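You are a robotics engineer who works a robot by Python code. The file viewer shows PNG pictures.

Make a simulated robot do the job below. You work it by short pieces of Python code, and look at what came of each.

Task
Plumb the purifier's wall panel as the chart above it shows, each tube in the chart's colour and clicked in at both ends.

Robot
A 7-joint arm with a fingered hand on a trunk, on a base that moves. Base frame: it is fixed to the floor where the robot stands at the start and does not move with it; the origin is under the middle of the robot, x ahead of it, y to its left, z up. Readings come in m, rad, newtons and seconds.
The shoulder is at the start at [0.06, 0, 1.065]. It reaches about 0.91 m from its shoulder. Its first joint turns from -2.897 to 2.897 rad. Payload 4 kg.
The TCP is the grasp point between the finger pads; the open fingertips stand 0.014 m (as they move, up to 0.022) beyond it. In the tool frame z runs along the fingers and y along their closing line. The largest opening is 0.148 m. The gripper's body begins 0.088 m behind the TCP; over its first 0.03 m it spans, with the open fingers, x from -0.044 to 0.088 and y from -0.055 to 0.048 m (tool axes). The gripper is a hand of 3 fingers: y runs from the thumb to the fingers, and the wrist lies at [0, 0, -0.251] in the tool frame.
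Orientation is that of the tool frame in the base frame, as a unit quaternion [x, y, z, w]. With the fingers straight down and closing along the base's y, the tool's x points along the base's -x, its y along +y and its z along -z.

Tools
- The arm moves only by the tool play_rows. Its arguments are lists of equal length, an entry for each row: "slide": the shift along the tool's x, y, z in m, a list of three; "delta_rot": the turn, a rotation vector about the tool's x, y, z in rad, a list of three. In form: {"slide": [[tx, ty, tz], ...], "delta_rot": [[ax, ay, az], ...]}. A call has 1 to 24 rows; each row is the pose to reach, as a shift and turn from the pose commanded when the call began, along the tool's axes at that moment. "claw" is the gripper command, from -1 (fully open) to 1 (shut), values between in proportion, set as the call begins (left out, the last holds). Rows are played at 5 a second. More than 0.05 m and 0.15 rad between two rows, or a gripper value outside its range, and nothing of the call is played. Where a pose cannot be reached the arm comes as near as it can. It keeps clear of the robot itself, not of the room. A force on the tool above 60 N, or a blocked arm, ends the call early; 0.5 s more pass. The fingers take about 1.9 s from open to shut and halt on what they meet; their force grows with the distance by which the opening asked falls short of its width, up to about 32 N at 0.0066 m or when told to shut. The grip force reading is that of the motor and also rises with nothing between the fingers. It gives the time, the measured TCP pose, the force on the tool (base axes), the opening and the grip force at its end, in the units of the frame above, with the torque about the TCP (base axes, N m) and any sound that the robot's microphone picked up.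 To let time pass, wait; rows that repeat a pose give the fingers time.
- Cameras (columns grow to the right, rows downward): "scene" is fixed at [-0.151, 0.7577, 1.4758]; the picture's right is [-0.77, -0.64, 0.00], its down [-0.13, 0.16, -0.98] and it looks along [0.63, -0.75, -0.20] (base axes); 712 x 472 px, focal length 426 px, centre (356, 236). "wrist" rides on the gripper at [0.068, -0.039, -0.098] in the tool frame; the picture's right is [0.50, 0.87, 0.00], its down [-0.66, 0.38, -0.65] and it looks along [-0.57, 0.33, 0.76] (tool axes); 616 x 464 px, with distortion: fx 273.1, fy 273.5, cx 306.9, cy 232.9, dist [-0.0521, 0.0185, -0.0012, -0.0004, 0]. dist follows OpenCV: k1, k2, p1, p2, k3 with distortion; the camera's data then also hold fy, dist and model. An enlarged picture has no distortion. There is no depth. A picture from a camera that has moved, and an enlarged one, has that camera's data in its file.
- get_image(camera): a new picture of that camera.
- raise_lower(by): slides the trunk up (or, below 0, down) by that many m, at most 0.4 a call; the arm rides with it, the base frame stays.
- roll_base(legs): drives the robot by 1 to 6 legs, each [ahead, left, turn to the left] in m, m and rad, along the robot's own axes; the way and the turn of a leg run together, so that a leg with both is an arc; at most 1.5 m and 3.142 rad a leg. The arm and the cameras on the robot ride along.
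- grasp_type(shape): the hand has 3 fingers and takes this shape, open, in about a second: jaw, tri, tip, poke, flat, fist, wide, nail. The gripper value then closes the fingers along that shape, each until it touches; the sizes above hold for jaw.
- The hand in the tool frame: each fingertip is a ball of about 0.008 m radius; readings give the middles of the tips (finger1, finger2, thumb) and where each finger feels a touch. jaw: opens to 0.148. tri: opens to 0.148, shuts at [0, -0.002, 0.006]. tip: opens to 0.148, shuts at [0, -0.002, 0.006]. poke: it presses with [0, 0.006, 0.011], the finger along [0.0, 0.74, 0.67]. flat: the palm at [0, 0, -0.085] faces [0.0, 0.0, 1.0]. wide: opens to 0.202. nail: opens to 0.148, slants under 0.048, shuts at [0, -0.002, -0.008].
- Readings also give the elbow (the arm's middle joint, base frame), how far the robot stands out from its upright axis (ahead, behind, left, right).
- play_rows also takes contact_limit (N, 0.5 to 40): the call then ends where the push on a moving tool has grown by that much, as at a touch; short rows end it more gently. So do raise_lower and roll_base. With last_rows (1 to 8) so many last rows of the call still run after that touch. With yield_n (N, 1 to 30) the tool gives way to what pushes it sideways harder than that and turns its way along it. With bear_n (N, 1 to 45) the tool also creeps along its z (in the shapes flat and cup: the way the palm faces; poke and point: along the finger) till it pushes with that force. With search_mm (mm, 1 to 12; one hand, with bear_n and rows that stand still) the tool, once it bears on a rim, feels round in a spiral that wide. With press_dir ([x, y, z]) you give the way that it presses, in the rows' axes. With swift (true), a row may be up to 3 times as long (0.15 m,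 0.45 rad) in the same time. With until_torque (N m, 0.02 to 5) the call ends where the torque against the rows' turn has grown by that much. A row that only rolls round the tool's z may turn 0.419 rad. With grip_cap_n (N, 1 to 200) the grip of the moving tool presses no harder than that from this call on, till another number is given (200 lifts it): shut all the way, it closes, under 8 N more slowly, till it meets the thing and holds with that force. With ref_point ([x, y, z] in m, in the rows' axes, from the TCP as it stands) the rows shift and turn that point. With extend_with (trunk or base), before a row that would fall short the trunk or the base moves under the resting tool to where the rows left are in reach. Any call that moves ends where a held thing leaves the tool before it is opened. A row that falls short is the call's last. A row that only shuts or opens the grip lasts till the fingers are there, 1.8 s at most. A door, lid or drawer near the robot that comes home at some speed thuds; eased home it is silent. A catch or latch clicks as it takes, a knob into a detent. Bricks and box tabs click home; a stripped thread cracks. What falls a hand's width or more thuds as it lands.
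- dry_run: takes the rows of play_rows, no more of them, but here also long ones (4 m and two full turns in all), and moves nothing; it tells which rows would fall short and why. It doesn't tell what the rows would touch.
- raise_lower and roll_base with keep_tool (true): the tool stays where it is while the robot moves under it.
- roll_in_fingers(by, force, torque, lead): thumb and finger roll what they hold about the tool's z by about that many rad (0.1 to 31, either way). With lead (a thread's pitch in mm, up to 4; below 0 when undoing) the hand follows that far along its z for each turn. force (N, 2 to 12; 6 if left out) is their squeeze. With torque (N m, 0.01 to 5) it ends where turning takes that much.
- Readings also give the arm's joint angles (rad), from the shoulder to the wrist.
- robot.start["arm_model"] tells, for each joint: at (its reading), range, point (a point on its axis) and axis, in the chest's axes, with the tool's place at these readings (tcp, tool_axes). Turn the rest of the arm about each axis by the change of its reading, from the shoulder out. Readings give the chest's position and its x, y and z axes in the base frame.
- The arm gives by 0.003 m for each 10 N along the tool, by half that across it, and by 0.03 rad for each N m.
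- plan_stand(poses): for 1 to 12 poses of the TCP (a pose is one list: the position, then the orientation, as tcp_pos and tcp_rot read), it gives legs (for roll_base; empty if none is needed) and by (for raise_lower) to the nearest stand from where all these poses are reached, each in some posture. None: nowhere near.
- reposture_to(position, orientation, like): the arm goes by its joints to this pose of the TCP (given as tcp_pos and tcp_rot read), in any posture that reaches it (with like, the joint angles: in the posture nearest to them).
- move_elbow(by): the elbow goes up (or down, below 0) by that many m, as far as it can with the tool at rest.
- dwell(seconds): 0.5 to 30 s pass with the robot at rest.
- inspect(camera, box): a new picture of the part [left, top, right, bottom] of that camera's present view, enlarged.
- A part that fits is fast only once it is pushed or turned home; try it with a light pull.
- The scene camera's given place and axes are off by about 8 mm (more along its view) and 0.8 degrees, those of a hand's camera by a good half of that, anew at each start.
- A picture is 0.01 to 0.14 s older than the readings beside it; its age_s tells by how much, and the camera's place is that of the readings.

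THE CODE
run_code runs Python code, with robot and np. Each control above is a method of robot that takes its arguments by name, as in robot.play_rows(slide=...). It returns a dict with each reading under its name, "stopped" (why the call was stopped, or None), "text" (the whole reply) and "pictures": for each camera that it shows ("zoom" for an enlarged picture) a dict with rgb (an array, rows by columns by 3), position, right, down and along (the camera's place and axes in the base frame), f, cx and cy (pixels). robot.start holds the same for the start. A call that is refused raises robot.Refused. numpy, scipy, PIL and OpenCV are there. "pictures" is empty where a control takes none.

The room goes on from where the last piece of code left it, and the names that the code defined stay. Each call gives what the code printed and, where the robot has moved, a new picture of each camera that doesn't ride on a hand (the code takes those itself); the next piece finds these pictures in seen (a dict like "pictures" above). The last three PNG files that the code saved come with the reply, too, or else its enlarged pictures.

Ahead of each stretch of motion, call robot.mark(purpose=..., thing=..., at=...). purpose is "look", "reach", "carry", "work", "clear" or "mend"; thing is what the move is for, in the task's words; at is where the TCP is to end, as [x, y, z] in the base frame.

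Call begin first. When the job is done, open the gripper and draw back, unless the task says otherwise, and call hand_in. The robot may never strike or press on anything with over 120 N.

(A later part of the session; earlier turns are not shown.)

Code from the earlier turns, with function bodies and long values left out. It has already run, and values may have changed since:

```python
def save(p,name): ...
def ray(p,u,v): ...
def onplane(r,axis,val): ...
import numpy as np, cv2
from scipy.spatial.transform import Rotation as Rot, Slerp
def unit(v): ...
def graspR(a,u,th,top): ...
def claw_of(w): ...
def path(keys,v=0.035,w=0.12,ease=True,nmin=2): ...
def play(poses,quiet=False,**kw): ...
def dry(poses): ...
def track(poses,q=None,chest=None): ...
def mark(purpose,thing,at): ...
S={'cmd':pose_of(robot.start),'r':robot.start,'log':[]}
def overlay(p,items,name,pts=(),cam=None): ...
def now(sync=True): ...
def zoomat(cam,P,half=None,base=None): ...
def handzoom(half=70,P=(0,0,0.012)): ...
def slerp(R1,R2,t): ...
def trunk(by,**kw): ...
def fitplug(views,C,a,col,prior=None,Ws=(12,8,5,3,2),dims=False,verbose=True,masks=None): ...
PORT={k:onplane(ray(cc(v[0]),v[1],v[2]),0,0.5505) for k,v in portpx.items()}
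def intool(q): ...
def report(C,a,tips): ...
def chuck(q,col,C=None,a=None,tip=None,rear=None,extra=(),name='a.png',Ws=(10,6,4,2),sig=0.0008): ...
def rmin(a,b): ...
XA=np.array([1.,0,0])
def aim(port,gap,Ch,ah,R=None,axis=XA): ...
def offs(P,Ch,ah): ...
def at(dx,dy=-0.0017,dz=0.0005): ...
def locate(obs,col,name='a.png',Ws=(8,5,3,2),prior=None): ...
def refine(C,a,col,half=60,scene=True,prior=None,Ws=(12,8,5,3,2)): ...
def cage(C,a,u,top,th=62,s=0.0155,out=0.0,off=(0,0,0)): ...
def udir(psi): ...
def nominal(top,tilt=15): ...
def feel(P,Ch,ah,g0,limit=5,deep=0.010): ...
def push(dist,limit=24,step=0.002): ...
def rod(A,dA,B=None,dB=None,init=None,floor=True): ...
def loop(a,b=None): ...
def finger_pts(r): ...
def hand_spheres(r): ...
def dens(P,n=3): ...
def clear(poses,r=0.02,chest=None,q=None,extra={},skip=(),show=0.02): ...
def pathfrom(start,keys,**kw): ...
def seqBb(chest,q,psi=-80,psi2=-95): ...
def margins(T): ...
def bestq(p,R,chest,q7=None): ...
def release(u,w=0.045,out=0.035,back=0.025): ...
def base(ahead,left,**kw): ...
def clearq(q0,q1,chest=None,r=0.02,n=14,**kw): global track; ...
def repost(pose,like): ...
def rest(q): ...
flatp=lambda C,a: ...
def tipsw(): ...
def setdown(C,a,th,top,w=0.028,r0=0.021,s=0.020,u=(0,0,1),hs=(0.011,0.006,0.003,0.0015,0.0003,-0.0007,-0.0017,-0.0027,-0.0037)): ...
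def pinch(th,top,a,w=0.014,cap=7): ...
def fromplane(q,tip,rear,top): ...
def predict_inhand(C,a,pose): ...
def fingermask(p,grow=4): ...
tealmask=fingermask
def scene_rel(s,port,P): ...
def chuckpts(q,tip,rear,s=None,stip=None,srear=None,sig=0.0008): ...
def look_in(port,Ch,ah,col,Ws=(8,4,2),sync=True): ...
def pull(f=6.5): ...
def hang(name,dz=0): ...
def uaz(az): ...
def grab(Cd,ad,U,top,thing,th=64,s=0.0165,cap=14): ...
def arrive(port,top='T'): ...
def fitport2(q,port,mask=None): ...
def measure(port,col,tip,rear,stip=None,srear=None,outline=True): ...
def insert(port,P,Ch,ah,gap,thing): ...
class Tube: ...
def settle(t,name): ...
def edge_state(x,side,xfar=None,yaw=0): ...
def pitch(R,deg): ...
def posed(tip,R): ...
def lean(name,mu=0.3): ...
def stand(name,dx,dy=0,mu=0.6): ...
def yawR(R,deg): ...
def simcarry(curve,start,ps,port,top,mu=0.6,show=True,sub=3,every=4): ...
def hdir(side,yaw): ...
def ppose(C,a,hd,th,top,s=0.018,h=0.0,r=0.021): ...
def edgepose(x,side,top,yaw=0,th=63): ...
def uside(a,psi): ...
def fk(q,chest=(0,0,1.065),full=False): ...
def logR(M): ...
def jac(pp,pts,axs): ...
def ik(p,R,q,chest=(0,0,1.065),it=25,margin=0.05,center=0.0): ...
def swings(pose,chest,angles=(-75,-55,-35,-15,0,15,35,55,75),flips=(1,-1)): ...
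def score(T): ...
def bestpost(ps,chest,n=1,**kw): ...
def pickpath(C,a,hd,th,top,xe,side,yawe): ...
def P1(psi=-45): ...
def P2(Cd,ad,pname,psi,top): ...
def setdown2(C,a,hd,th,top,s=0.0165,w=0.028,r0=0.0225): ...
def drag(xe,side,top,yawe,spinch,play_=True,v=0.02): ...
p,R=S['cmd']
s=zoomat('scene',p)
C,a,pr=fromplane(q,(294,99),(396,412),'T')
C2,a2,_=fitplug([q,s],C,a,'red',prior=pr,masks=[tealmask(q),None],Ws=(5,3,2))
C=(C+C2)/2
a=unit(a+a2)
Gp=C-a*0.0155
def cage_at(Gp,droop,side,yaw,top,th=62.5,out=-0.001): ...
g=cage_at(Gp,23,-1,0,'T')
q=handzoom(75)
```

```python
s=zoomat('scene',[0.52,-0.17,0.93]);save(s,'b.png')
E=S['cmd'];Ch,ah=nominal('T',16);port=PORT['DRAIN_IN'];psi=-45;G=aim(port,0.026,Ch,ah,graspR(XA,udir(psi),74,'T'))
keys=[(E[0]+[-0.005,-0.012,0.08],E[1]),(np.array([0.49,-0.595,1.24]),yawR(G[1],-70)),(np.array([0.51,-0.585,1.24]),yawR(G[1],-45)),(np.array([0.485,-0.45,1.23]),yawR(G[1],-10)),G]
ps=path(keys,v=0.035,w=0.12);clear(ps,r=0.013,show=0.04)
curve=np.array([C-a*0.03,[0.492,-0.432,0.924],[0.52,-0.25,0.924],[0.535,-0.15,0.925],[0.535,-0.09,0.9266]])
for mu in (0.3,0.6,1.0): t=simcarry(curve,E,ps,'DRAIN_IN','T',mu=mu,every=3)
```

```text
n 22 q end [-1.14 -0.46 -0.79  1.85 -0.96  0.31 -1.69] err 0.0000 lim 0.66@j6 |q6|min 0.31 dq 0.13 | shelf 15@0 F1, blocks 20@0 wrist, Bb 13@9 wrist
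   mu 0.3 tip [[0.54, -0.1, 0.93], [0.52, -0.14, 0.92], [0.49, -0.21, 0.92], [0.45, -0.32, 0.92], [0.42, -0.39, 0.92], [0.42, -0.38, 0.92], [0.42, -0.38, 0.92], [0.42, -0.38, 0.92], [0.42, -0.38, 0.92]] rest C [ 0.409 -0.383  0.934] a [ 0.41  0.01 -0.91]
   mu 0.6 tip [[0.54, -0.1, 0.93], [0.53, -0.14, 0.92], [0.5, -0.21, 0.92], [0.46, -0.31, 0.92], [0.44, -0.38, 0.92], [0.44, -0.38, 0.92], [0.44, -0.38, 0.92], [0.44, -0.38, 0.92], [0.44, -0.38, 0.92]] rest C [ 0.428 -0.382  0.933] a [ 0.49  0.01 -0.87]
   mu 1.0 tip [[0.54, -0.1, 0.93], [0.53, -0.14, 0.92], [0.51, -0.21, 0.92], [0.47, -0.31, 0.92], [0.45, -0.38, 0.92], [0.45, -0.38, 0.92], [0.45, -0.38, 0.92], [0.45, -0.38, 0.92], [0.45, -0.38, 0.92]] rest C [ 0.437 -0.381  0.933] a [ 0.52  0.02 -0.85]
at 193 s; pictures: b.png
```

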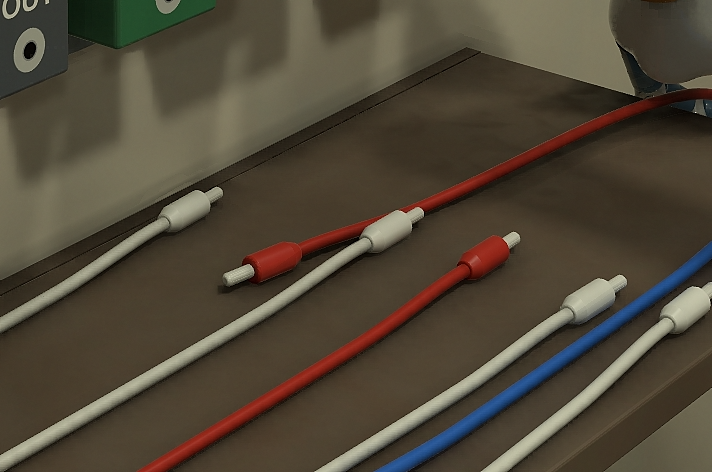

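```python
for keys in ([(E[0]+[0.02,-0.06,0.07],E[1]),(np.array([0.54,-0.62,1.10]),slerp(E[1],yawR(G[1],-85),0.4)),(np.array([0.53,-0.59,1.235]),yawR(G[1],-60)),(np.array([0.495,-0.46,1.23]),yawR(G[1],-12)),G],
  [(E[0]+[0.03,-0.08,0.06],E[1]),(np.array([0.55,-0.64,1.06]),slerp(E[1],yawR(G[1],-85),0.3)),(np.array([0.54,-0.59,1.235]),yawR(G[1],-60)),(np.array([0.495,-0.46,1.23]),yawR(G[1],-12)),G]):
    ps=path(keys,v=0.035,w=0.125);clear(ps,r=0.013,show=0.04)
    for mu in (0.3,0.8): t=simcarry(curve,E,ps,'DRAIN_IN','T',mu=mu,every=2)
```

```text
n 22 q end [-1.14 -0.46 -0.79  1.85 -0.96  0.31 -1.69] err 0.0001 lim 0.65@j6 |q6|min 0.30 dq 0.16 | shelf 20@0 F1, wall 35@6 F2, blocks 3@4 wrist, Bb 17@10 wrist
   mu 0.3 tip [[0.53, -0.11, 0.93], [0.52, -0.15, 0.92], [0.52, -0.2, 0.92], [0.52, -0.25, 0.92], [0.51, -0.29, 0.92], [0.5, -0.32, 0.92], [0.48, -0.34, 0.92], [0.47, -0.34, 0.92], [0.46, -0.34, 0.92], [0.46, -0.34, 0.92], [0.46, -0.34, 0.92], [0.46, -0.34, 0.92], [0.46, -0.34, 0.92]] rest C [ 0.448 -0.34   0.933] a [ 0.53  0.22 -0.82]
   mu 0.8 tip [[0.54, -0.11, 0.93], [0.53, -0.15, 0.92], [0.52, -0.2, 0.92], [0.52, -0.25, 0.92], [0.52, -0.29, 0.92], [0.51, -0.32, 0.92], [0.5, -0.34, 0.92], [0.5, -0.34, 0.92], [0.49, -0.34, 0.92], [0.49, -0.34, 0.92], [0.49, -0.34, 0.92], [0.49, -0.34, 0.92], [0.49, -0.34, 0.92]] rest C [ 0.48  -0.342  0.932] a [ 0.63  0.2  -0.75]
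  n 22 q end [-1.14 -0.46 -0.79  1.85 -0.95  0.31 -1.7 ] err 0.0001 lim 0.68@j6 |q6|min 0.30 dq 0.16 | shelf 20@0 F1, wall 24@6 F2, blocks -8@3 wrist, Bb 22@11 wrist
   mu 0.3 tip [[0.53, -0.11, 0.93], [0.52, -0.16, 0.92], [0.52, -0.21, 0.92], [0.52, -0.26, 0.92], [0.52, -0.29, 0.92], [0.5, -0.32, 0.92], [0.49, -0.34, 0.92], [0.47, -0.34, 0.92], [0.47, -0.34, 0.92], [0.46, -0.34, 0.92], [0.46, -0.34, 0.92], [0.46, -0.34, 0.92], [0.46, -0.34, 0.92]] rest C [ 0.45  -0.339  0.933] a [ 0.54  0.23 -0.81]
   mu 0.8 tip [[0.53, -0.11, 0.93], [0.53, -0.16, 0.92], [0.52, -0.21, 0.92], [0.52, -0.26, 0.92], [0.52, -0.29, 0.92], [0.52, -0.31, 0.92], [0.5, -0.33, 0.92], [0.5, -0.34, 0.92], [0.5, -0.34, 0.92], [0.5, -0.34, 0.92], [0.5, -0.34, 0.92], [0.5, -0.34, 0.92], [0.49, -0.34, 0.92]] rest C [ 0.485 -0.34   0.932] a [ 0.63  0.2  -0.75]
at 193 s; pictures: none, as the robot has not moved
```

```python
for keys in ([(E[0]+[0.012,-0.06,0.06],E[1]),(np.array([0.525,-0.62,1.08]),slerp(E[1],yawR(G[1],-85),0.4)),(np.array([0.50,-0.615,1.26]),yawR(G[1],-65)),(np.array([0.49,-0.46,1.235]),yawR(G[1],-12)),G],):
    ps=path(keys,v=0.036,w=0.125);clear(ps,r=0.013,show=0.04)
    for mu in (0.3,0.8): t=simcarry(curve,E,ps,'DRAIN_IN','T',mu=mu,every=2)
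r=dry(ps)
```

```text
n 21 q end [-1.15 -0.46 -0.79  1.85 -0.96  0.32 -1.68] err 0.0000 lim 0.69@j6 |q6|min 0.32 dq 0.14 | shelf 22@0 F1, blocks 12@2 wrist, Bb 15@9 wrist
   mu 0.3 tip [[0.53, -0.11, 0.93], [0.52, -0.16, 0.92], [0.51, -0.21, 0.92], [0.51, -0.26, 0.92], [0.49, -0.32, 0.92], [0.46, -0.38, 0.92], [0.43, -0.39, 0.92], [0.42, -0.39, 0.92], [0.41, -0.38, 0.92], [0.41, -0.38, 0.92], [0.41, -0.38, 0.92], [0.41, -0.38, 0.92]] rest C [ 0.404 -0.383  0.934] a [ 0.38  0.   -0.92]
   mu 0.8 tip [[0.53, -0.11, 0.93], [0.53, -0.16, 0.92], [0.52, -0.21, 0.92], [0.52, -0.26, 0.92], [0.5, -0.32, 0.92], [0.48, -0.37, 0.92], [0.46, -0.39, 0.92], [0.46, -0.39, 0.92], [0.46, -0.39, 0.92], [0.46, -0.39, 0.92], [0.46, -0.39, 0.92], [0.46, -0.39, 0.92]] rest C [ 0.451 -0.386  0.933] a [ 0.57 -0.01 -0.82]
every row is in reach
fingertips at the last pose, as now bent (base frame): [[0.493, -0.387, 1.222], [0.493, -0.372, 1.238], [0.498, -0.391, 1.242]]
at 197 s; pictures: scene
```

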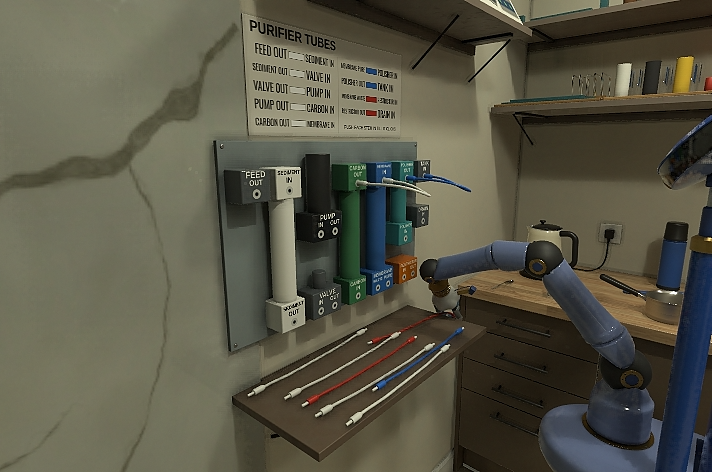

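```python
mark('carry','red tube to DRAIN IN',ps[-1][0])
r=play(ps,claw=1,grip_cap_n=21)
q,s,P=arrive(PORT['DRAIN_IN'])
```

```text
t 201.7 stop None | p [ 0.4881 -0.3843  1.2359] dcmd mm [-0.5  0.1 -1. ] deg [-0.06 -0.07  0.13] | F [0.2, 0.0, -0.1] M [-0.06, -0.01, 0.03] | w 0.0107 gf 20.6 | q [-1.138, -0.457, -0.792, 1.852, -0.953, 0.304, -1.693]
    {'touch': [[0.0082, 0.0054, 0.0056], [-0.0032, 0.0043, 0.0049], [0.001, -0.0048, 0.0053]], "joints allow a turn about the tool's z of": [6.283, -1.571]}
cam-pose [ 0.4894 -0.3833  1.2361] vs cmd mm [ 0.7  1.1 -0.8] deg [-0.05 -0.13  0.11] vs read [1.3 1.  0.2] tips [[0.0113, 0.0073, 0.0055], [-0.0084, 0.0052, 0.0046], [0.0001, -0.0094, 0.0037]]
port [ 0.5509 -0.3839  1.2356] R [9.45  3.589] n [72, 72] res 0.39
   vs table mm [ 0.6 -0.5 -0.3]
at 203 s; pictures: scene, a.png, b.png
```

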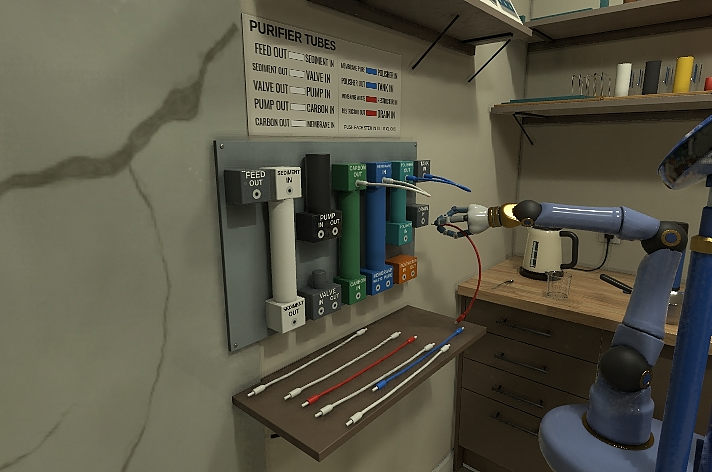

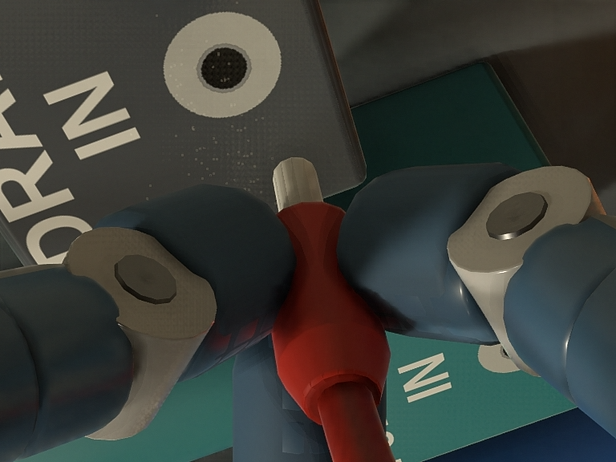

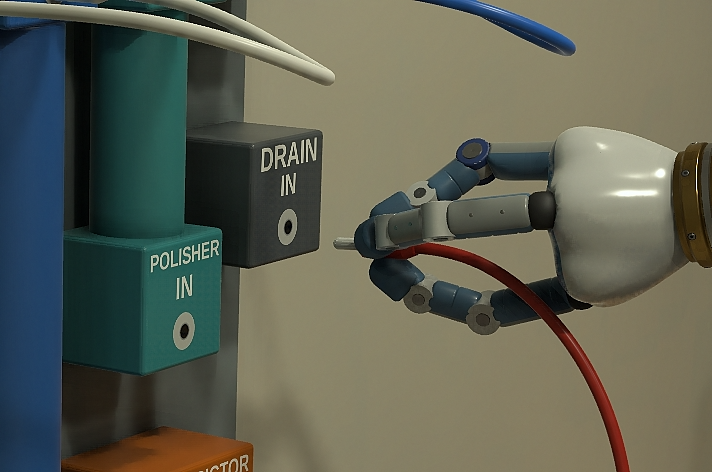

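```python
WTHR=55
P,Ch,ah,gap=measure(PORT['DRAIN_IN'],'red',(294,171),(344,402),(334,243),(420,249))
print(P,Ch,ah,gap)
```

```text
pts res [-0.1  0.8  0.2  0.3 -1.   2.  -0.9  0.  -0.4  0.6  0.3 -2.8 -1. ]
   tilt from z 10.6 toward az -90 | s [13.1 13.6 11.8] dist [10.4 12.8 10.5] tip [ 0.0036 -0.0048  0.0327]
C [ 0.0023 -0.0013  0.0193] a [ 0.0063 -0.1861  0.9825] n [76] med res [0.34]
   tilt from z 10.7 toward az -88 | s [15.1 15.7 13.8] dist [10.8 11.3 11. ] tip [ 0.0024 -0.0043  0.0349]
   outline vs points: tip mm [-1.1  0.5  2.2] deg 0.3
   scene: port along ray mm [0.6] res [-0.3  0.3  0.4]
tip-port mm [-28.2   1.7  -5.2] axis deg (left,up) [ 3.7 -3.8]
[ 0.5514 -0.3836  1.2357] [ 0.0029 -0.0016  0.0182] [ 0.0038 -0.1846  0.9828] 0.028231181958262908
at 203 s; pictures: a.png, b.png
```

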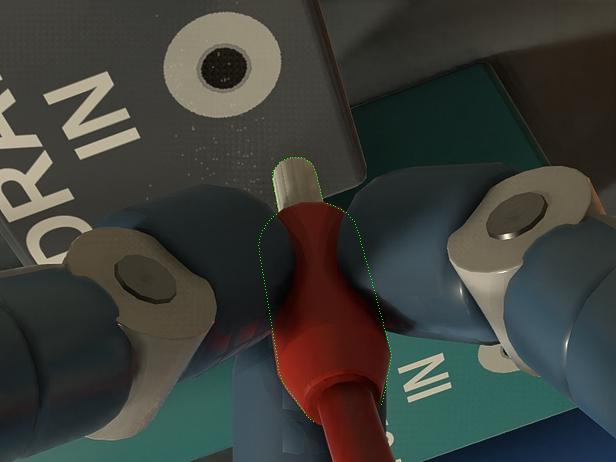

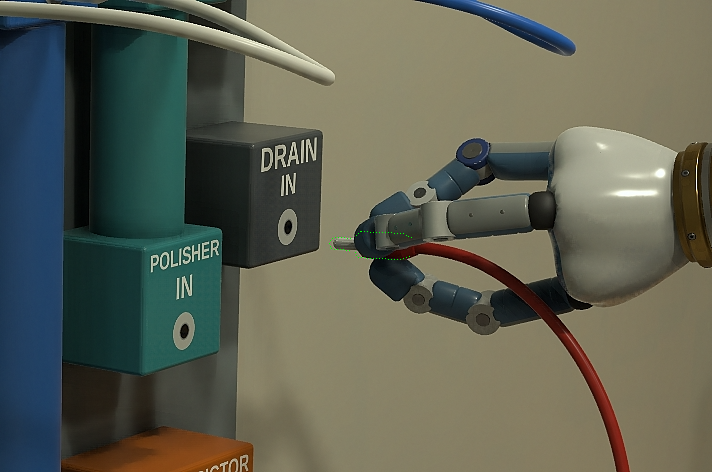

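```python
ok=insert(PORT['DRAIN_IN'],P,Ch,ah,gap,'push the red stem into DRAIN IN till it clicks')
```

```text
t 206.4 stop None | p [ 0.523  -0.3842  1.2379] dcmd mm [-2.8 -1.3 -1.1] deg [ 0.16  0.11 -0.24] | F [-4.3, -0.6, 0.4] M [-0.03, -0.02, 0.02] | w 0.0106 gf 21.4 | q [-0.942, -0.258, -0.749, 1.815, -1.016, 0.117, -1.496]
    {'touch': [[0.0077, 0.0046, 0.0044], [-0.0042, 0.0037, 0.0046], [0.0008, -0.0044, 0.005]], "joints allow a turn about the tool's z of": [6.283, -1.745]}
cam-pose [ 0.5237 -0.3827  1.2396] vs cmd mm [-2.1  0.2  0.7] deg [ 0.26  0.07 -0.13] vs read [0.7 1.5 1.7] tips [[0.011, 0.0068, 0.0055], [-0.008, 0.0059, 0.0052], [0.0001, -0.0094, 0.0037]]
tip-port mm [6.4 0.1 0.6] axis deg (left,up) [-0.1 -0.1]
t 208.6 stop None | p [ 0.535  -0.3833  1.2393] dcmd mm [-6.3 -0.6 -0.3] deg [-0.12  0.24  0.16] | F [-19.0, 1.7, -3.4] M [-0.04, 0.1, 0.02] | w 0.0115 gf 21.1 | q [-1.079, -0.234, -0.887, 1.773, -0.958, 0.115, -1.559]
    {'touch': [[0.008, 0.0063, 0.004], [-0.0028, 0.0047, 0.0034], [0.0003, -0.0038, 0.004]], "joints allow a turn about the tool's z of": [6.283, -1.745], 'heard': 'snap'}
t 209.9 stop None | p [ 0.5327 -0.3821  1.2381] dcmd mm [ 5.2  0.6 -1.5] deg [ 0.09 -0.02 -0.1 ] | F [8.4, 0.8, 2.2] M [-0.03, -0.09, -0.03] | w 0.0102 gf 21.1 | q [-0.983, -0.236, -0.798, 1.796, -0.993, 0.105, -1.515]
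    {'mean force': [8.37, 1.26, 2.48], 'touch': [[0.0072, 0.0053, 0.0049], [-0.0037, 0.0023, 0.0049], [0.0008, -0.0047, 0.0046]], "joints allow a turn about the tool's z of": [6.283, -1.745]}
   moved back mm 2.3
cam-pose [ 0.5336 -0.3825  1.2377] vs cmd mm [ 6.1  0.2 -1.9] deg [-0.16  0.09  0.02] vs read [ 0.9 -0.4 -0.4] tips [[0.0115, 0.0069, 0.0047], [-0.008, 0.0045, 0.0047], [0.0004, -0.0102, 0.0038]]
tip-port mm [16.4  0.4 -1.3] axis deg (left,up) [-0.1 -0.2]
SNAP
at 210 s; pictures: scene, a.png, b.png
```

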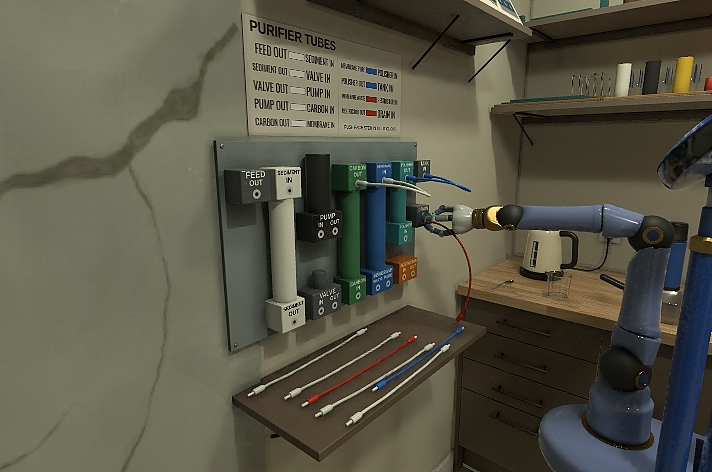

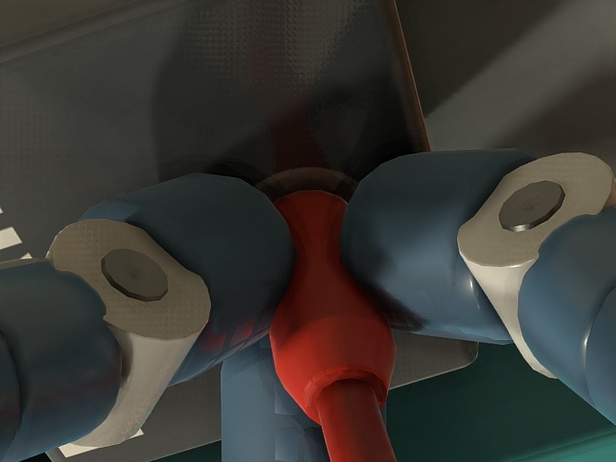

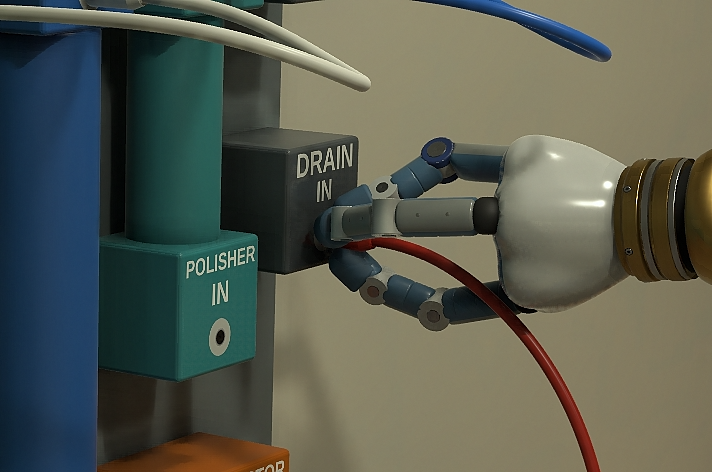

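```python
r=release(udir(-55),out=0.045,back=0.035)
now()
s=zoomat('scene',[0.43,-0.385,0.95]);save(s,'a.png');save(S['w'],'b.png')
s2=zoomat('scene',[0.45,-0.385,1.08],150);save(s2,'c.png')
```

```text
t 211.7 stop None | p [ 0.4918 -0.4209  1.2635] dcmd mm [ 2.3 -1.3 -1.9] deg [ 0.05  0.06 -0.12] | F [-0.5, 0.7, -0.3] M [0.02, 0.0, 0.01] | w 0.0446 gf 0.0 | q [-1.072, -0.45, -0.791, 1.806, -0.988, 0.278, -1.67]
    {"joints allow a turn about the tool's z of": [6.283, -1.571]}
cam-pose [ 0.4928 -0.4197  1.2645] vs cmd mm [ 3.3 -0.1 -0.9] deg [0.03 0.15 0.  ] vs read [1.  1.2 1. ] tips [[0.0264, 0.0152, 0.0046], [-0.0263, 0.0149, 0.0054], [0.0001, -0.0297, 0.0065]]
at 212 s; pictures: scene, a.png, b.png, c.png
```

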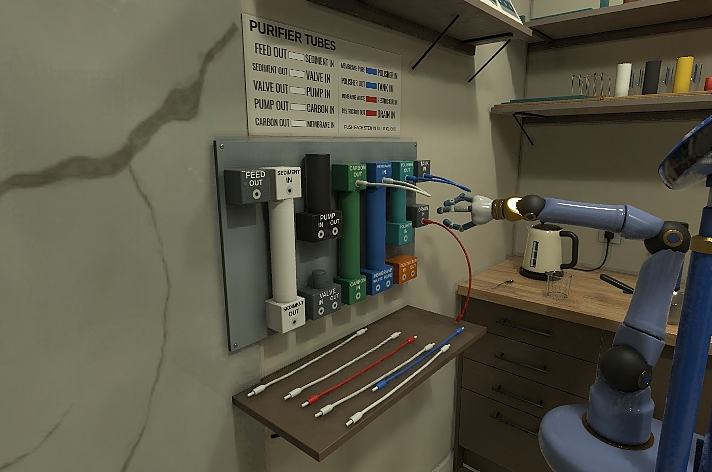

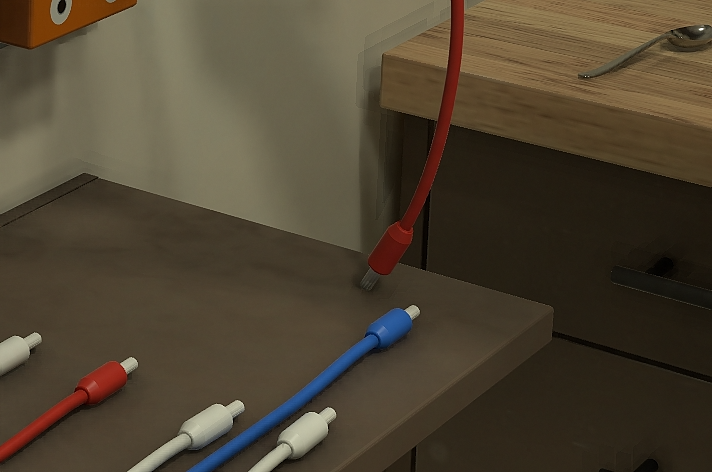

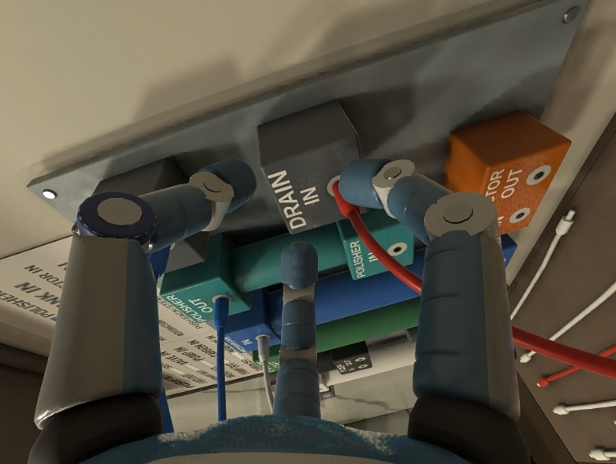

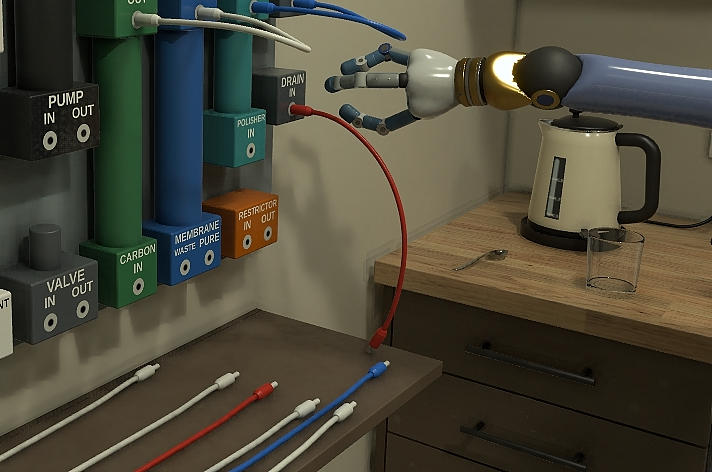

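```python
tip=onplane(ray(s,366,287),2,0.9218);print(tip)
rear=onplane(ray(s,404,228),1,tip[1]);print(rear,np.linalg.norm(rear-tip))
ad=unit(tip-rear);Cd=tip-ad*0.0152;print(Cd,ad)
# tube curve from the picture, in the plane y = const
pts=[(292,109),(312,112),(340,120),(365,142),(388,175),(402,215),(404,255),(397,295),(384,328),(369,353)]
cur=np.array([onplane(ray(s2,u,v),1,y) for (u,v),y in zip(pts,np.linspace(-0.3836,tip[1],len(pts)))]);print(np.round(cur,3))
ch0=np.array(S['r']['chest position']);print(ch0)
for z in (0.92,0.80,0.72,0.66):
    ch=(ch0[0],ch0[1],z);o=[]
    for psi in (-80,-100,-120):
        for top in ('T','F1'):
            b=bestpost(P2(Cd,ad,'RES_OUT',psi,top),ch)
            o.append('%d%s %.2f@%d%s'%(psi,top,b[0][0],b[0][1],'+' if b[0][2][5]>0 else '-') if b else 'none')
    print(z,' | '.join(o))
```

```text
[ 0.4258 -0.3886  0.9218]
[ 0.4061 -0.3886  0.96  ] 0.0429839074816847
[ 0.4188 -0.3886  0.9353] [ 0.4583  0.     -0.8888]
[[ 0.551 -0.384  1.236]
 [ 0.52  -0.384  1.235]
 [ 0.479 -0.385  1.23 ]
 [ 0.443 -0.385  1.206]
 [ 0.409 -0.386  1.168]
 [ 0.388 -0.386  1.119]
 [ 0.382 -0.387  1.068]
 [ 0.389 -0.388  1.013]
 [ 0.405 -0.388  0.963]
 [ 0.425 -0.389  0.923]]
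[-0.0863 -0.4171  0.9191]
0.92 -80T 0.16@55- | -80F1 0.16@55+ | -100T 0.11@55- | -100F1 0.11@55+ | -120T 0.05@75- | -120F1 0.05@75-
0.8 -80T 0.16@-55+ | -80F1 0.41@-15+ | -100T 0.37@15- | -100F1 0.37@15+ | -120T 0.26@35- | -120F1 0.26@35+
0.72 -80T 0.12@-75+ | -80F1 0.45@-15+ | -100T 0.41@-15- | -100F1 0.41@-15- | -120T 0.48@15- | -120F1 0.48@15+
0.66 -80T 0.24@-15+ | -80F1 0.27@-35+ | -100T 0.29@-15- | -100F1 0.45@-15+ | -120T 0.42@15- | -120F1 0.42@15-
at 212 s; pictures: none, as the robot has not moved
```

```python
RbC=cur
for top in ('T','F1'):
  for psi in (-120,-105):
    U=uside(ad,psi);pre=cage(Cd,ad,U,top,th=64,out=0.042);st=S['cmd']
    dz=-0.19
    W1=(np.array([0.46,-0.50,1.21]),slerp(st[1],pre[1],0.6))
    print(top,psi,'turn',np.degrees(Rot.from_matrix(pre[1]@st[1].T).magnitude()).round(),pre[0])
    a1=path([(st[0]+[-0.01,-0.06,0],slerp(st[1],pre[1],0.15)),W1]);q1=clear(a1,r=0.03,extra={'red':RbC},show=0.03)
    ch=ch0+[0,0,dz];W2=(W1[0]+[0,0,dz],W1[1])
    a2=pathfrom(W2,[(pre[0]+U*0.03+[0,0,0.02],pre[1]),pre]);q2=clear(a2,r=0.03,chest=ch,q=q1,extra={'red':RbC},show=0.03)
    p2=P2(Cd,ad,'RES_OUT',psi,top);clear(p2,r=0.013,chest=ch,q=q2,show=0.03);print('   score',score(track(p2,q2,ch)))
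```

```text
T -120 turn 97.0 [ 0.39   -0.4269  0.943 ]
  n 10 q end [-1.31 -0.54 -1.03  1.5  -0.45  0.93 -1.45] err 0.0000 lim 0.79@j4 |q6|min 0.34 dq 0.10 | 
  n 8 q end [-1.14 -0.57 -0.9   1.74 -0.17  1.01 -0.97] err 0.0000 lim 0.83@j4 |q6|min 0.95 dq 0.07 | shelf 8@7 T, red 27@7 F1
  n 15 q end [-0.32 -0.13 -0.22  1.9  -0.41 -0.36 -0.68] err 0.0000 lim 0.52@j4 |q6|min 0.01 dq 0.22 | shelf 4@0 T, blocks 3@14 T
   score 0.17485157817944985
T -105 turn 89.0 [ 0.3995 -0.4313  0.9478]
  n 10 q end [-1.42 -0.57 -1.09  1.42 -0.47  1.04 -1.61] err 0.0000 lim 0.79@j4 |q6|min 0.35 dq 0.12 | 
  n 7 q end [-1.36 -0.57 -1.07  1.58 -0.18  1.18 -1.22] err 0.0000 lim 0.80@j6 |q6|min 1.07 dq 0.07 | shelf 12@6 F1, red 27@6 F2
  n 15 q end [-0.63 -0.16 -0.5   1.85 -0.62 -0.25 -0.78] err 0.0001 lim 0.57@j4 |q6|min 0.05 dq 0.21 | shelf 11@0 T, blocks 3@14 T
   score 0.21668961797904365
F1 -120 turn 52.0 [ 0.39   -0.4269  0.943 ]
  n 7 q end [-1.57 -0.9  -0.92  1.53 -0.8   1.03 -2.57] err 0.0001 lim 0.43@j7 |q6|min 0.35 dq 0.23 | 
  n 6 q end [-1.54 -0.9  -0.83  1.74 -0.73  1.2  -2.63] err 0.0000 lim 0.35@j7 |q6|min 1.06 dq 0.06 | shelf 8@5 F1, red 27@5 F2
  n 15 q end [-1.64 -0.53 -1.11  1.9  -2.53  0.43 -1.12] err 0.0000 lim 0.34@j5 |q6|min 0.24 dq 0.56 | shelf 4@0 F1, blocks 3@14 F1
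   score -0.44923980877969866
F1 -105 turn 65.0 [ 0.3995 -0.4313  0.9478]
  n 8 q end [-1.65 -0.94 -0.92  1.44 -0.79  1.13 -2.75] err 0.0000 lim 0.25@j7 |q6|min 0.36 dq 0.23 | 
  n 6 q end [-1.7  -0.92 -0.89  1.58 -0.73  1.37 -2.91] err 0.0000 lim 0.08@j7 |q6|min 1.17 dq 0.08 | shelf 12@5 F2, red 27@5 T
  n 15 q end [-1.63 -0.54 -1.09  1.85 -2.27  0.35 -1.63] err 0.0000 lim 0.10@j7 |q6|min 0.34 dq 0.40 | shelf 11@0 F1, blocks 3@14 F1
   score -0.3657241638538082
at 212 s; pictures: none, as the robot has not moved
```

```python
top='T';psi=-115;U=uside(ad,psi);pre=cage(Cd,ad,U,top,th=64,out=0.042,off=(0,0,0.006));st=S['cmd']
mark('reach','free end of the red tube',pre[0])
W1=(np.array([0.45,-0.50,1.20]),slerp(st[1],pre[1],0.6))
a1=path([(st[0]+[-0.01,-0.06,0],slerp(st[1],pre[1],0.15)),W1],v=0.04,w=0.13);clear(a1,r=0.03,extra={'red':RbC},show=0.03)
play(a1);trunk(-0.19)
a2=path([(pre[0]+U*0.03+[0,0,0.02],pre[1]),pre]);clear(a2,r=0.03,extra={'red':RbC},show=0.03)
play(a2);now()
q=zoomat('wrist',Cd-ad*0.007,70);s=zoomat('scene',Cd);overlay(q,[(Cd,ad)],'a.png');overlay(s,[(Cd,ad)],'b.png');save(S['w'],'c.png')
```

```text
n 10 q end [-1.28 -0.57 -1.    1.54 -0.47  0.94 -1.49] err 0.0000 lim 0.79@j4 |q6|min 0.35 dq 0.10 | 
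t 214.2 stop None | p [ 0.448  -0.5     1.1999] dcmd mm [-2.   0.  -0.1] deg [-0.16 -0.24 -0.1 ] | F [-0.5, 0.2, 0.2] M [-0.03, 0.01, 0.0] | w 0.0446 gf 0.0 | q [-1.278, -0.586, -0.984, 1.559, -0.494, 0.937, -1.47]
    {"joints allow a turn about the tool's z of": [5.061, -1.92]}
t 216.8 stop None | p [ 0.4485 -0.5015  1.0107] dcmd mm [-1.5 -1.5  0.7] deg [-0.31 -0.24 -0.31] | F [0.3, -0.3, -0.1] M [0.02, 0.01, -0.04] | w 0.0446 gf 0.0 | q [-1.283, -0.588, -0.984, 1.553, -0.499, 0.944, -1.47]
  n 8 q end [-1.23 -0.58 -0.96  1.67 -0.19  1.08 -1.04] err 0.0000 lim 0.88@j2 |q6|min 0.97 dq 0.07 | shelf 13@7 T, red 25@7 F1
t 218.8 stop None | p [ 0.3908 -0.4306  0.9492] dcmd mm [-2.3 -1.9 -1.3] deg [-0.37  0.05 -0.07] | F [0.1, 0.3, 0.4] M [0.01, 0.0, -0.03] | w 0.0446 gf 0.0 | q [-1.206, -0.578, -0.946, 1.679, -0.183, 1.079, -1.049]
    {"joints allow a turn about the tool's z of": [4.538, -2.618]}
cam-pose [ 0.3907 -0.4302  0.9494] vs cmd mm [-2.4 -1.5 -1.1] deg [-0.26 -0.03 -0.04] vs read [-0.1  0.4  0.2] tips [[0.0264, 0.0152, 0.0046], [-0.0263, 0.0149, 0.0054], [0.0001, -0.0297, 0.0065]]
at 219 s; pictures: scene, a.png, b.png, c.png
```

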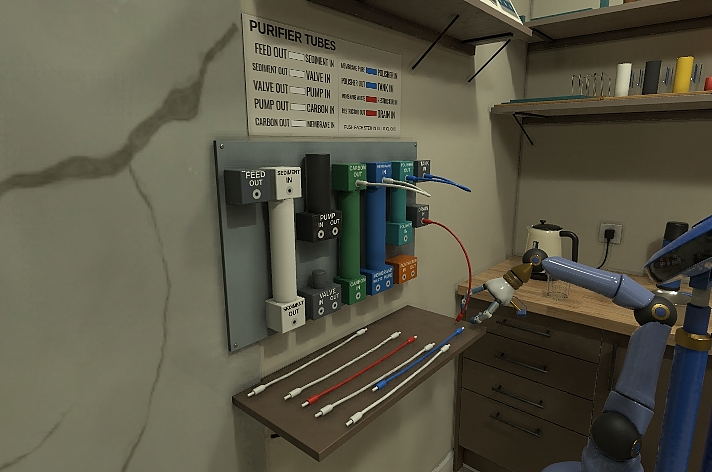

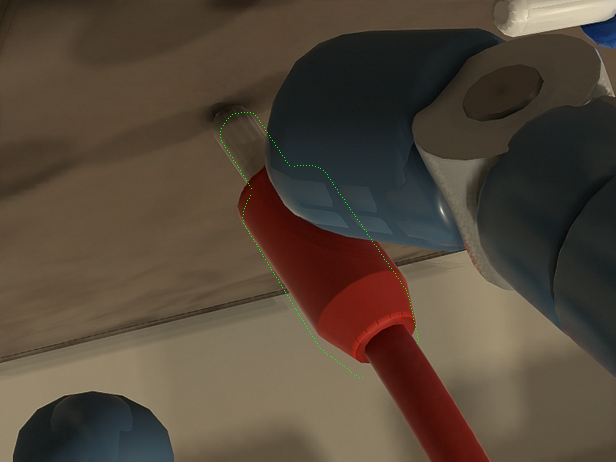

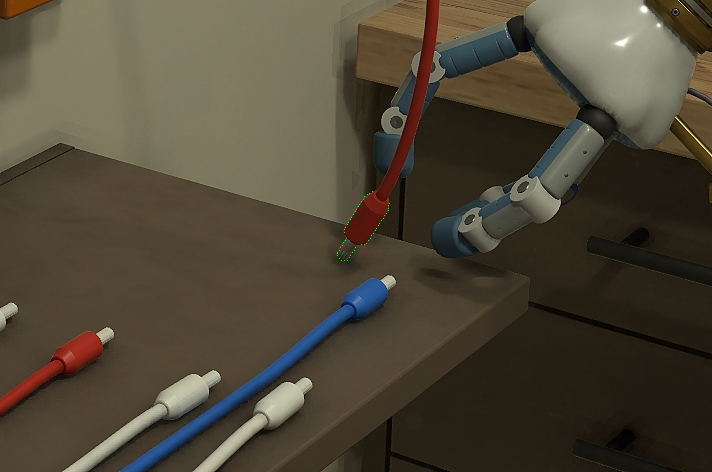

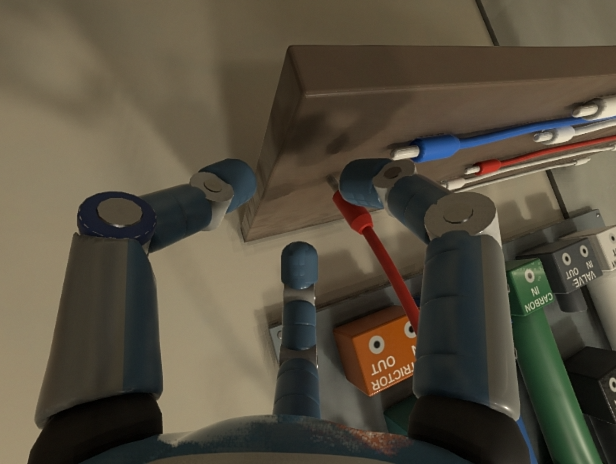

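```python
C,a=locate([(q,(229,116),(387,338)),(s,(342,259),(379,199))],'red')
WTHR=40
C,a,_=fitplug([q,s],C,a,'red',masks=[tealmask(q),None],Ws=(6,4,2))
overlay(q,[(C,a)],'a.png');overlay(s,[(C,a)],'b.png')
Cd,ad=C,a;U=uside(ad,psi)
g=cage(Cd,ad,U,top,th=64,s=0.0165)
ps=path([cage(Cd,ad,U,top,th=64,s=0.0165,out=0.026),g],v=0.018)
T2c=np.array([[0.3881,-0.3685,0.9266],[0.388,-0.353,0.930],[0.388,-0.325,0.930],[0.39,-0.25,0.924]])
clear(ps,r=0.03,extra={'blue':T2c},show=0.03);clear([g],r=0.012,extra={'blue':T2c},show=0.03)
```

```text
tip [ 0.4261 -0.3894  0.9201] rear [ 0.406  -0.3874  0.9597] len 0.04439558057966189 [0.0002 0.0002] [0.0002 0.0002]
C [ 0.4198 -0.3884  0.9334] a [ 0.4744 -0.0177 -0.8801] n [111, 42] med res [0.32, 0.48]
  n 3 q end [-1.24 -0.49 -0.94  1.68 -0.17  1.   -0.99] err 0.0000 lim 0.87@j4 |q6|min 1.00 dq 0.03 | shelf 0@1 T, blue 6@2 F1
  n 1 q end [-1.24 -0.49 -0.94  1.68 -0.17  1.   -0.99] err 0.0000 lim 0.88@j4 |q6|min 1.00 dq 0.00 | shelf 12@0 T, blue 13@0 F1
at 219 s; pictures: a.png, b.png
```

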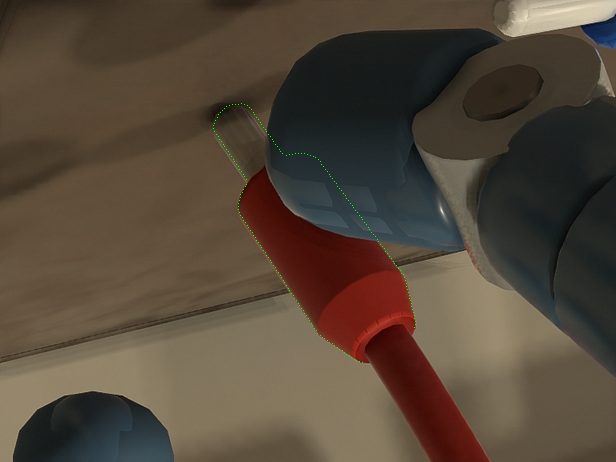

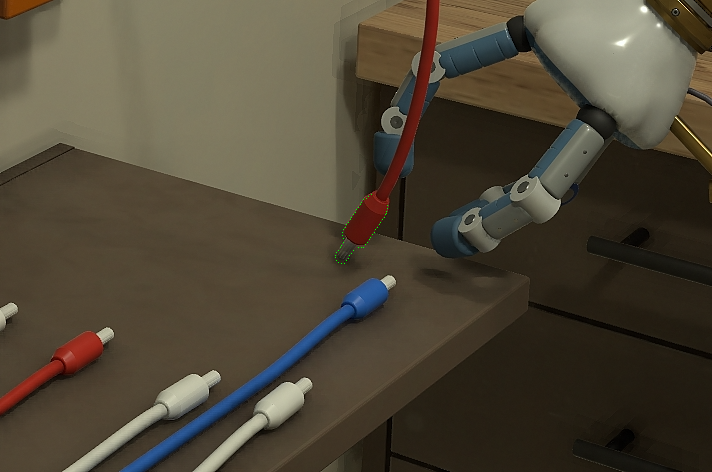

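```python
g=cage(Cd,ad,U,top,th=64,s=0.017)
ps=path([cage(Cd,ad,U,top,th=64,s=0.017,out=0.022,off=(0,0,0.007)),g],v=0.011)
clear(ps,r=0.026,extra={'blue':T2c},show=0.03)
mark('reach','free end of the red tube',g[0])
play(ps,claw=claw_of(0.036))
r=play([g]*3,claw=1,grip_cap_n=12)
now(False);q=handzoom();save(q,'a.png');s=zoomat('scene',Cd);save(s,'b.png')
```

```text
n 6 q end [-1.24 -0.49 -0.94  1.68 -0.17  1.   -0.99] err 0.0000 lim 0.89@j4 |q6|min 1.00 dq 0.02 | shelf 5@5 T, blue 8@5 F1
t 220.3 stop None | p [ 0.4107 -0.3899  0.951 ] dcmd mm [ 1.9  0.1 -0.9] deg [-0.12  0.07 -0.1 ] | F [0.4, 0.2, -0.7] M [0.04, 0.01, 0.0] | w 0.0344 gf 0.0 | q [-1.239, -0.485, -0.941, 1.674, -0.161, 1.005, -0.993]
    {"joints allow a turn about the tool's z of": [4.538, -2.618]}
t 222.1 stop None | p [ 0.4106 -0.39    0.9509] dcmd mm [ 1.8 -0.  -1. ] deg [-0.15  0.04  0.01] | F [0.4, -0.5, -0.4] M [0.0, 0.01, 0.0] | w 0.011 gf 12.3 | q [-1.239, -0.487, -0.941, 1.676, -0.161, 1.005, -0.993]
    {'mean force': [-0.13, -0.15, 0.08], 'touch': [[0.006, 0.003, 0.0053], [-0.0065, 0.0038, 0.0047], [0.0018, -0.0069, 0.0068]], "joints allow a turn about the tool's z of": [4.538, -2.618]}
cam-pose [ 0.4105 -0.3904  0.9524] vs cmd mm [ 1.8 -0.4  0.5] deg [-0.15  0.15 -0.17] vs read [-0.1 -0.4  1.5] tips [[0.0106, 0.0061, 0.0048], [-0.0108, 0.0064, 0.0053], [0.0004, -0.0113, 0.0051]]
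at 222 s; pictures: scene, a.png, b.png
```

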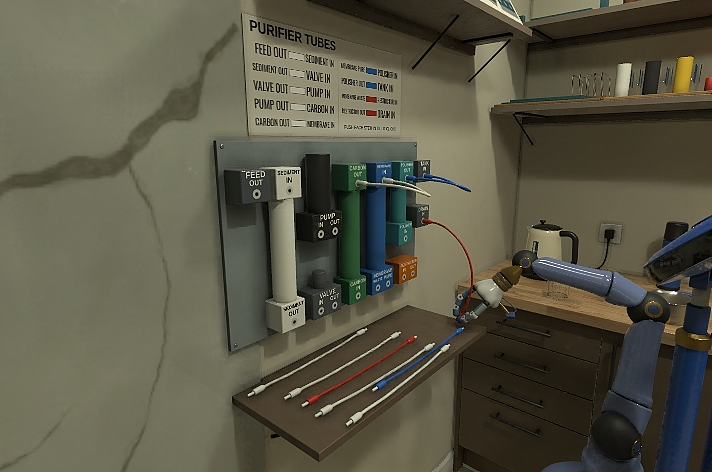

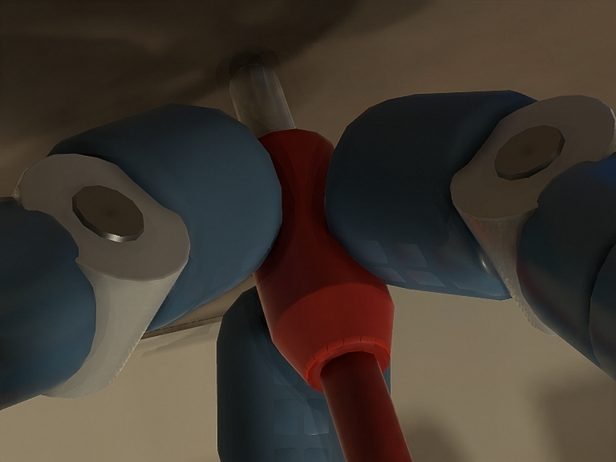

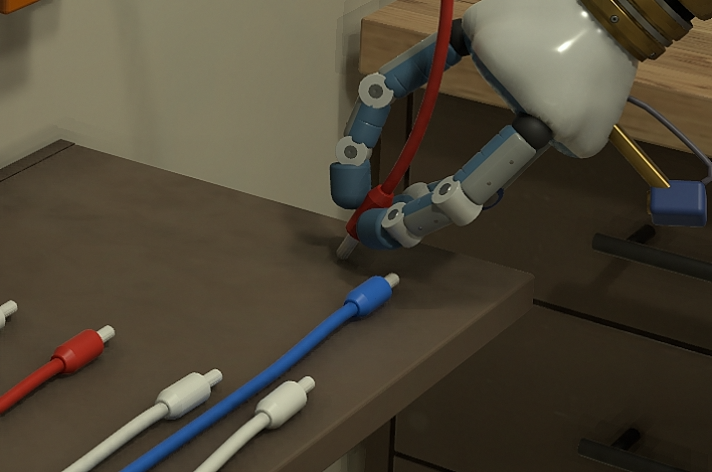

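```python
Ch,ah=nominal('T',14);port=PORT['RES_OUT'];G=aim(port,0.026,Ch,ah,graspR(XA,udir(psi),76,'T'));g=S['cmd']
ps=path([(g[0]+[0,0,0.07],slerp(g[1],G[1],0.3)),(G[0]-XA*0.035,G[1]),G],v=0.03,w=0.11)
clear(ps+[aim(port,x,Ch,ah,G[1]) for x in (0.005,-0.016)],r=0.012,show=0.04)
mark('carry','red tube to RESTRICTOR OUT',G[0])
r=play(ps,claw=1,grip_cap_n=21)
q,s,P=arrive(port)
```

```text
n 13 q end [-0.12 -0.14 -0.03  1.88 -0.43 -0.3  -0.72] err 0.0000 lim 0.53@j4 |q6|min 0.04 dq 0.29 | shelf 25@0 T, blocks 4@12 T
t 224.7 stop None | p [ 0.4891 -0.3327  1.0764] dcmd mm [0.5 0.8 1.5] deg [-0.08  0.01  0.4 ] | F [0.8, 0.0, 0.2] M [-0.01, -0.03, 0.01] | w 0.0101 gf 21.4 | q [-0.183, -0.264, -0.065, 1.99, -0.403, -0.278, -0.766]
    {'touch': [[0.0059, 0.0031, 0.005], [-0.0058, 0.003, 0.0039], [0.0007, -0.0064, 0.0066]], "joints allow a turn about the tool's z of": [6.283, -4.189]}
cam-pose [ 0.4884 -0.3344  1.0752] vs cmd mm [-0.2 -0.8  0.3] deg [-0.16 -0.02  0.24] vs read [-0.7 -1.7 -1.2] tips [[0.0102, 0.0064, 0.0048], [-0.0097, 0.0044, 0.0051], [-0.0006, -0.0105, 0.005]]
port [ 0.5491 -0.333   1.073 ] R [9.45   3.6672] n [72, 72] res 0.35
   vs table mm [-1.3 -0.6 -2.4]
at 225 s; pictures: scene, a.png, b.png
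```

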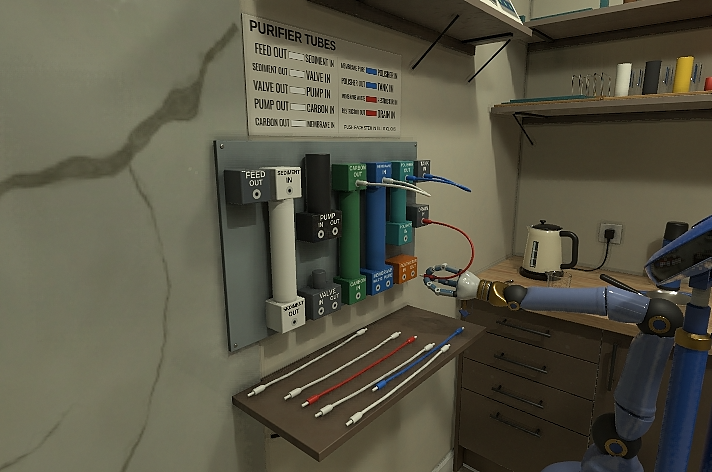

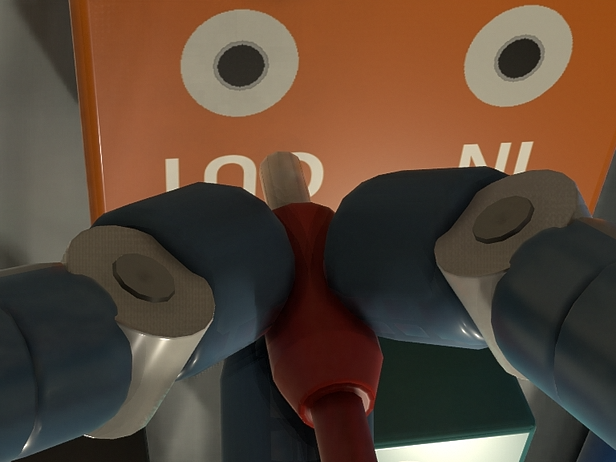

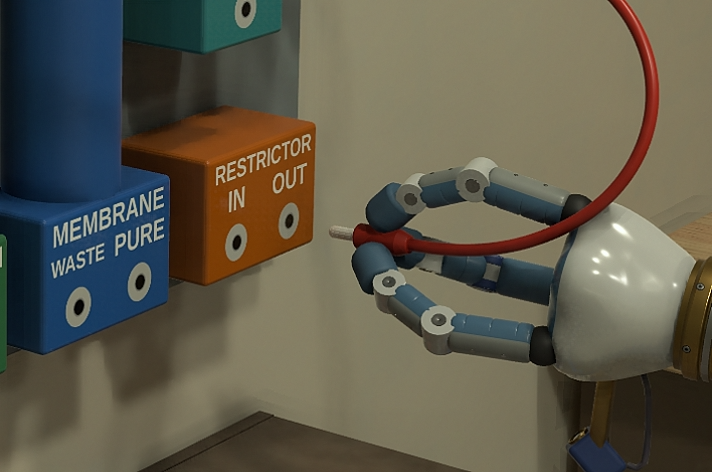

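```python
WTHR=55
P,Ch,ah,gap=measure(PORT['RES_OUT'],'red',(281,165),(337,408),(330,231),(411,244))
print(P,Ch,ah,gap)
```

```text
pts res [ 0.1  0.2 -0.3  0.3 -0.6  0.7 -0.1  0.1 -0.5  0.5 -0.1 -1.4 -0.3]
   tilt from z 14.0 toward az -77 | s [15.4 15.7 11.8] dist [10.5 11.6 10.9] tip [ 0.003  -0.0066  0.0343]
C [ 0.0015 -0.0017  0.0202] a [ 0.0406 -0.207   0.9775] n [59] med res [0.37]
   tilt from z 12.2 toward az -79 | s [16.4 16.5 13.1] dist [10.6 10.9 11.8] tip [ 0.0021 -0.005   0.0357]
   outline vs points: tip mm [-0.9  1.5  1.4] deg 1.9
   scene: port along ray mm [0.6] res [ 0.1 -0.6  0.5]
tip-port mm [-25.8   2.4   0.8] axis deg (left,up) [ 2.5 -1.9]
[ 0.5496 -0.333   1.0733] [ 0.0018 -0.0023  0.0195] [ 0.0475 -0.2213  0.9741] 0.025844495011108415
at 225 s; pictures: a.png, b.png
```

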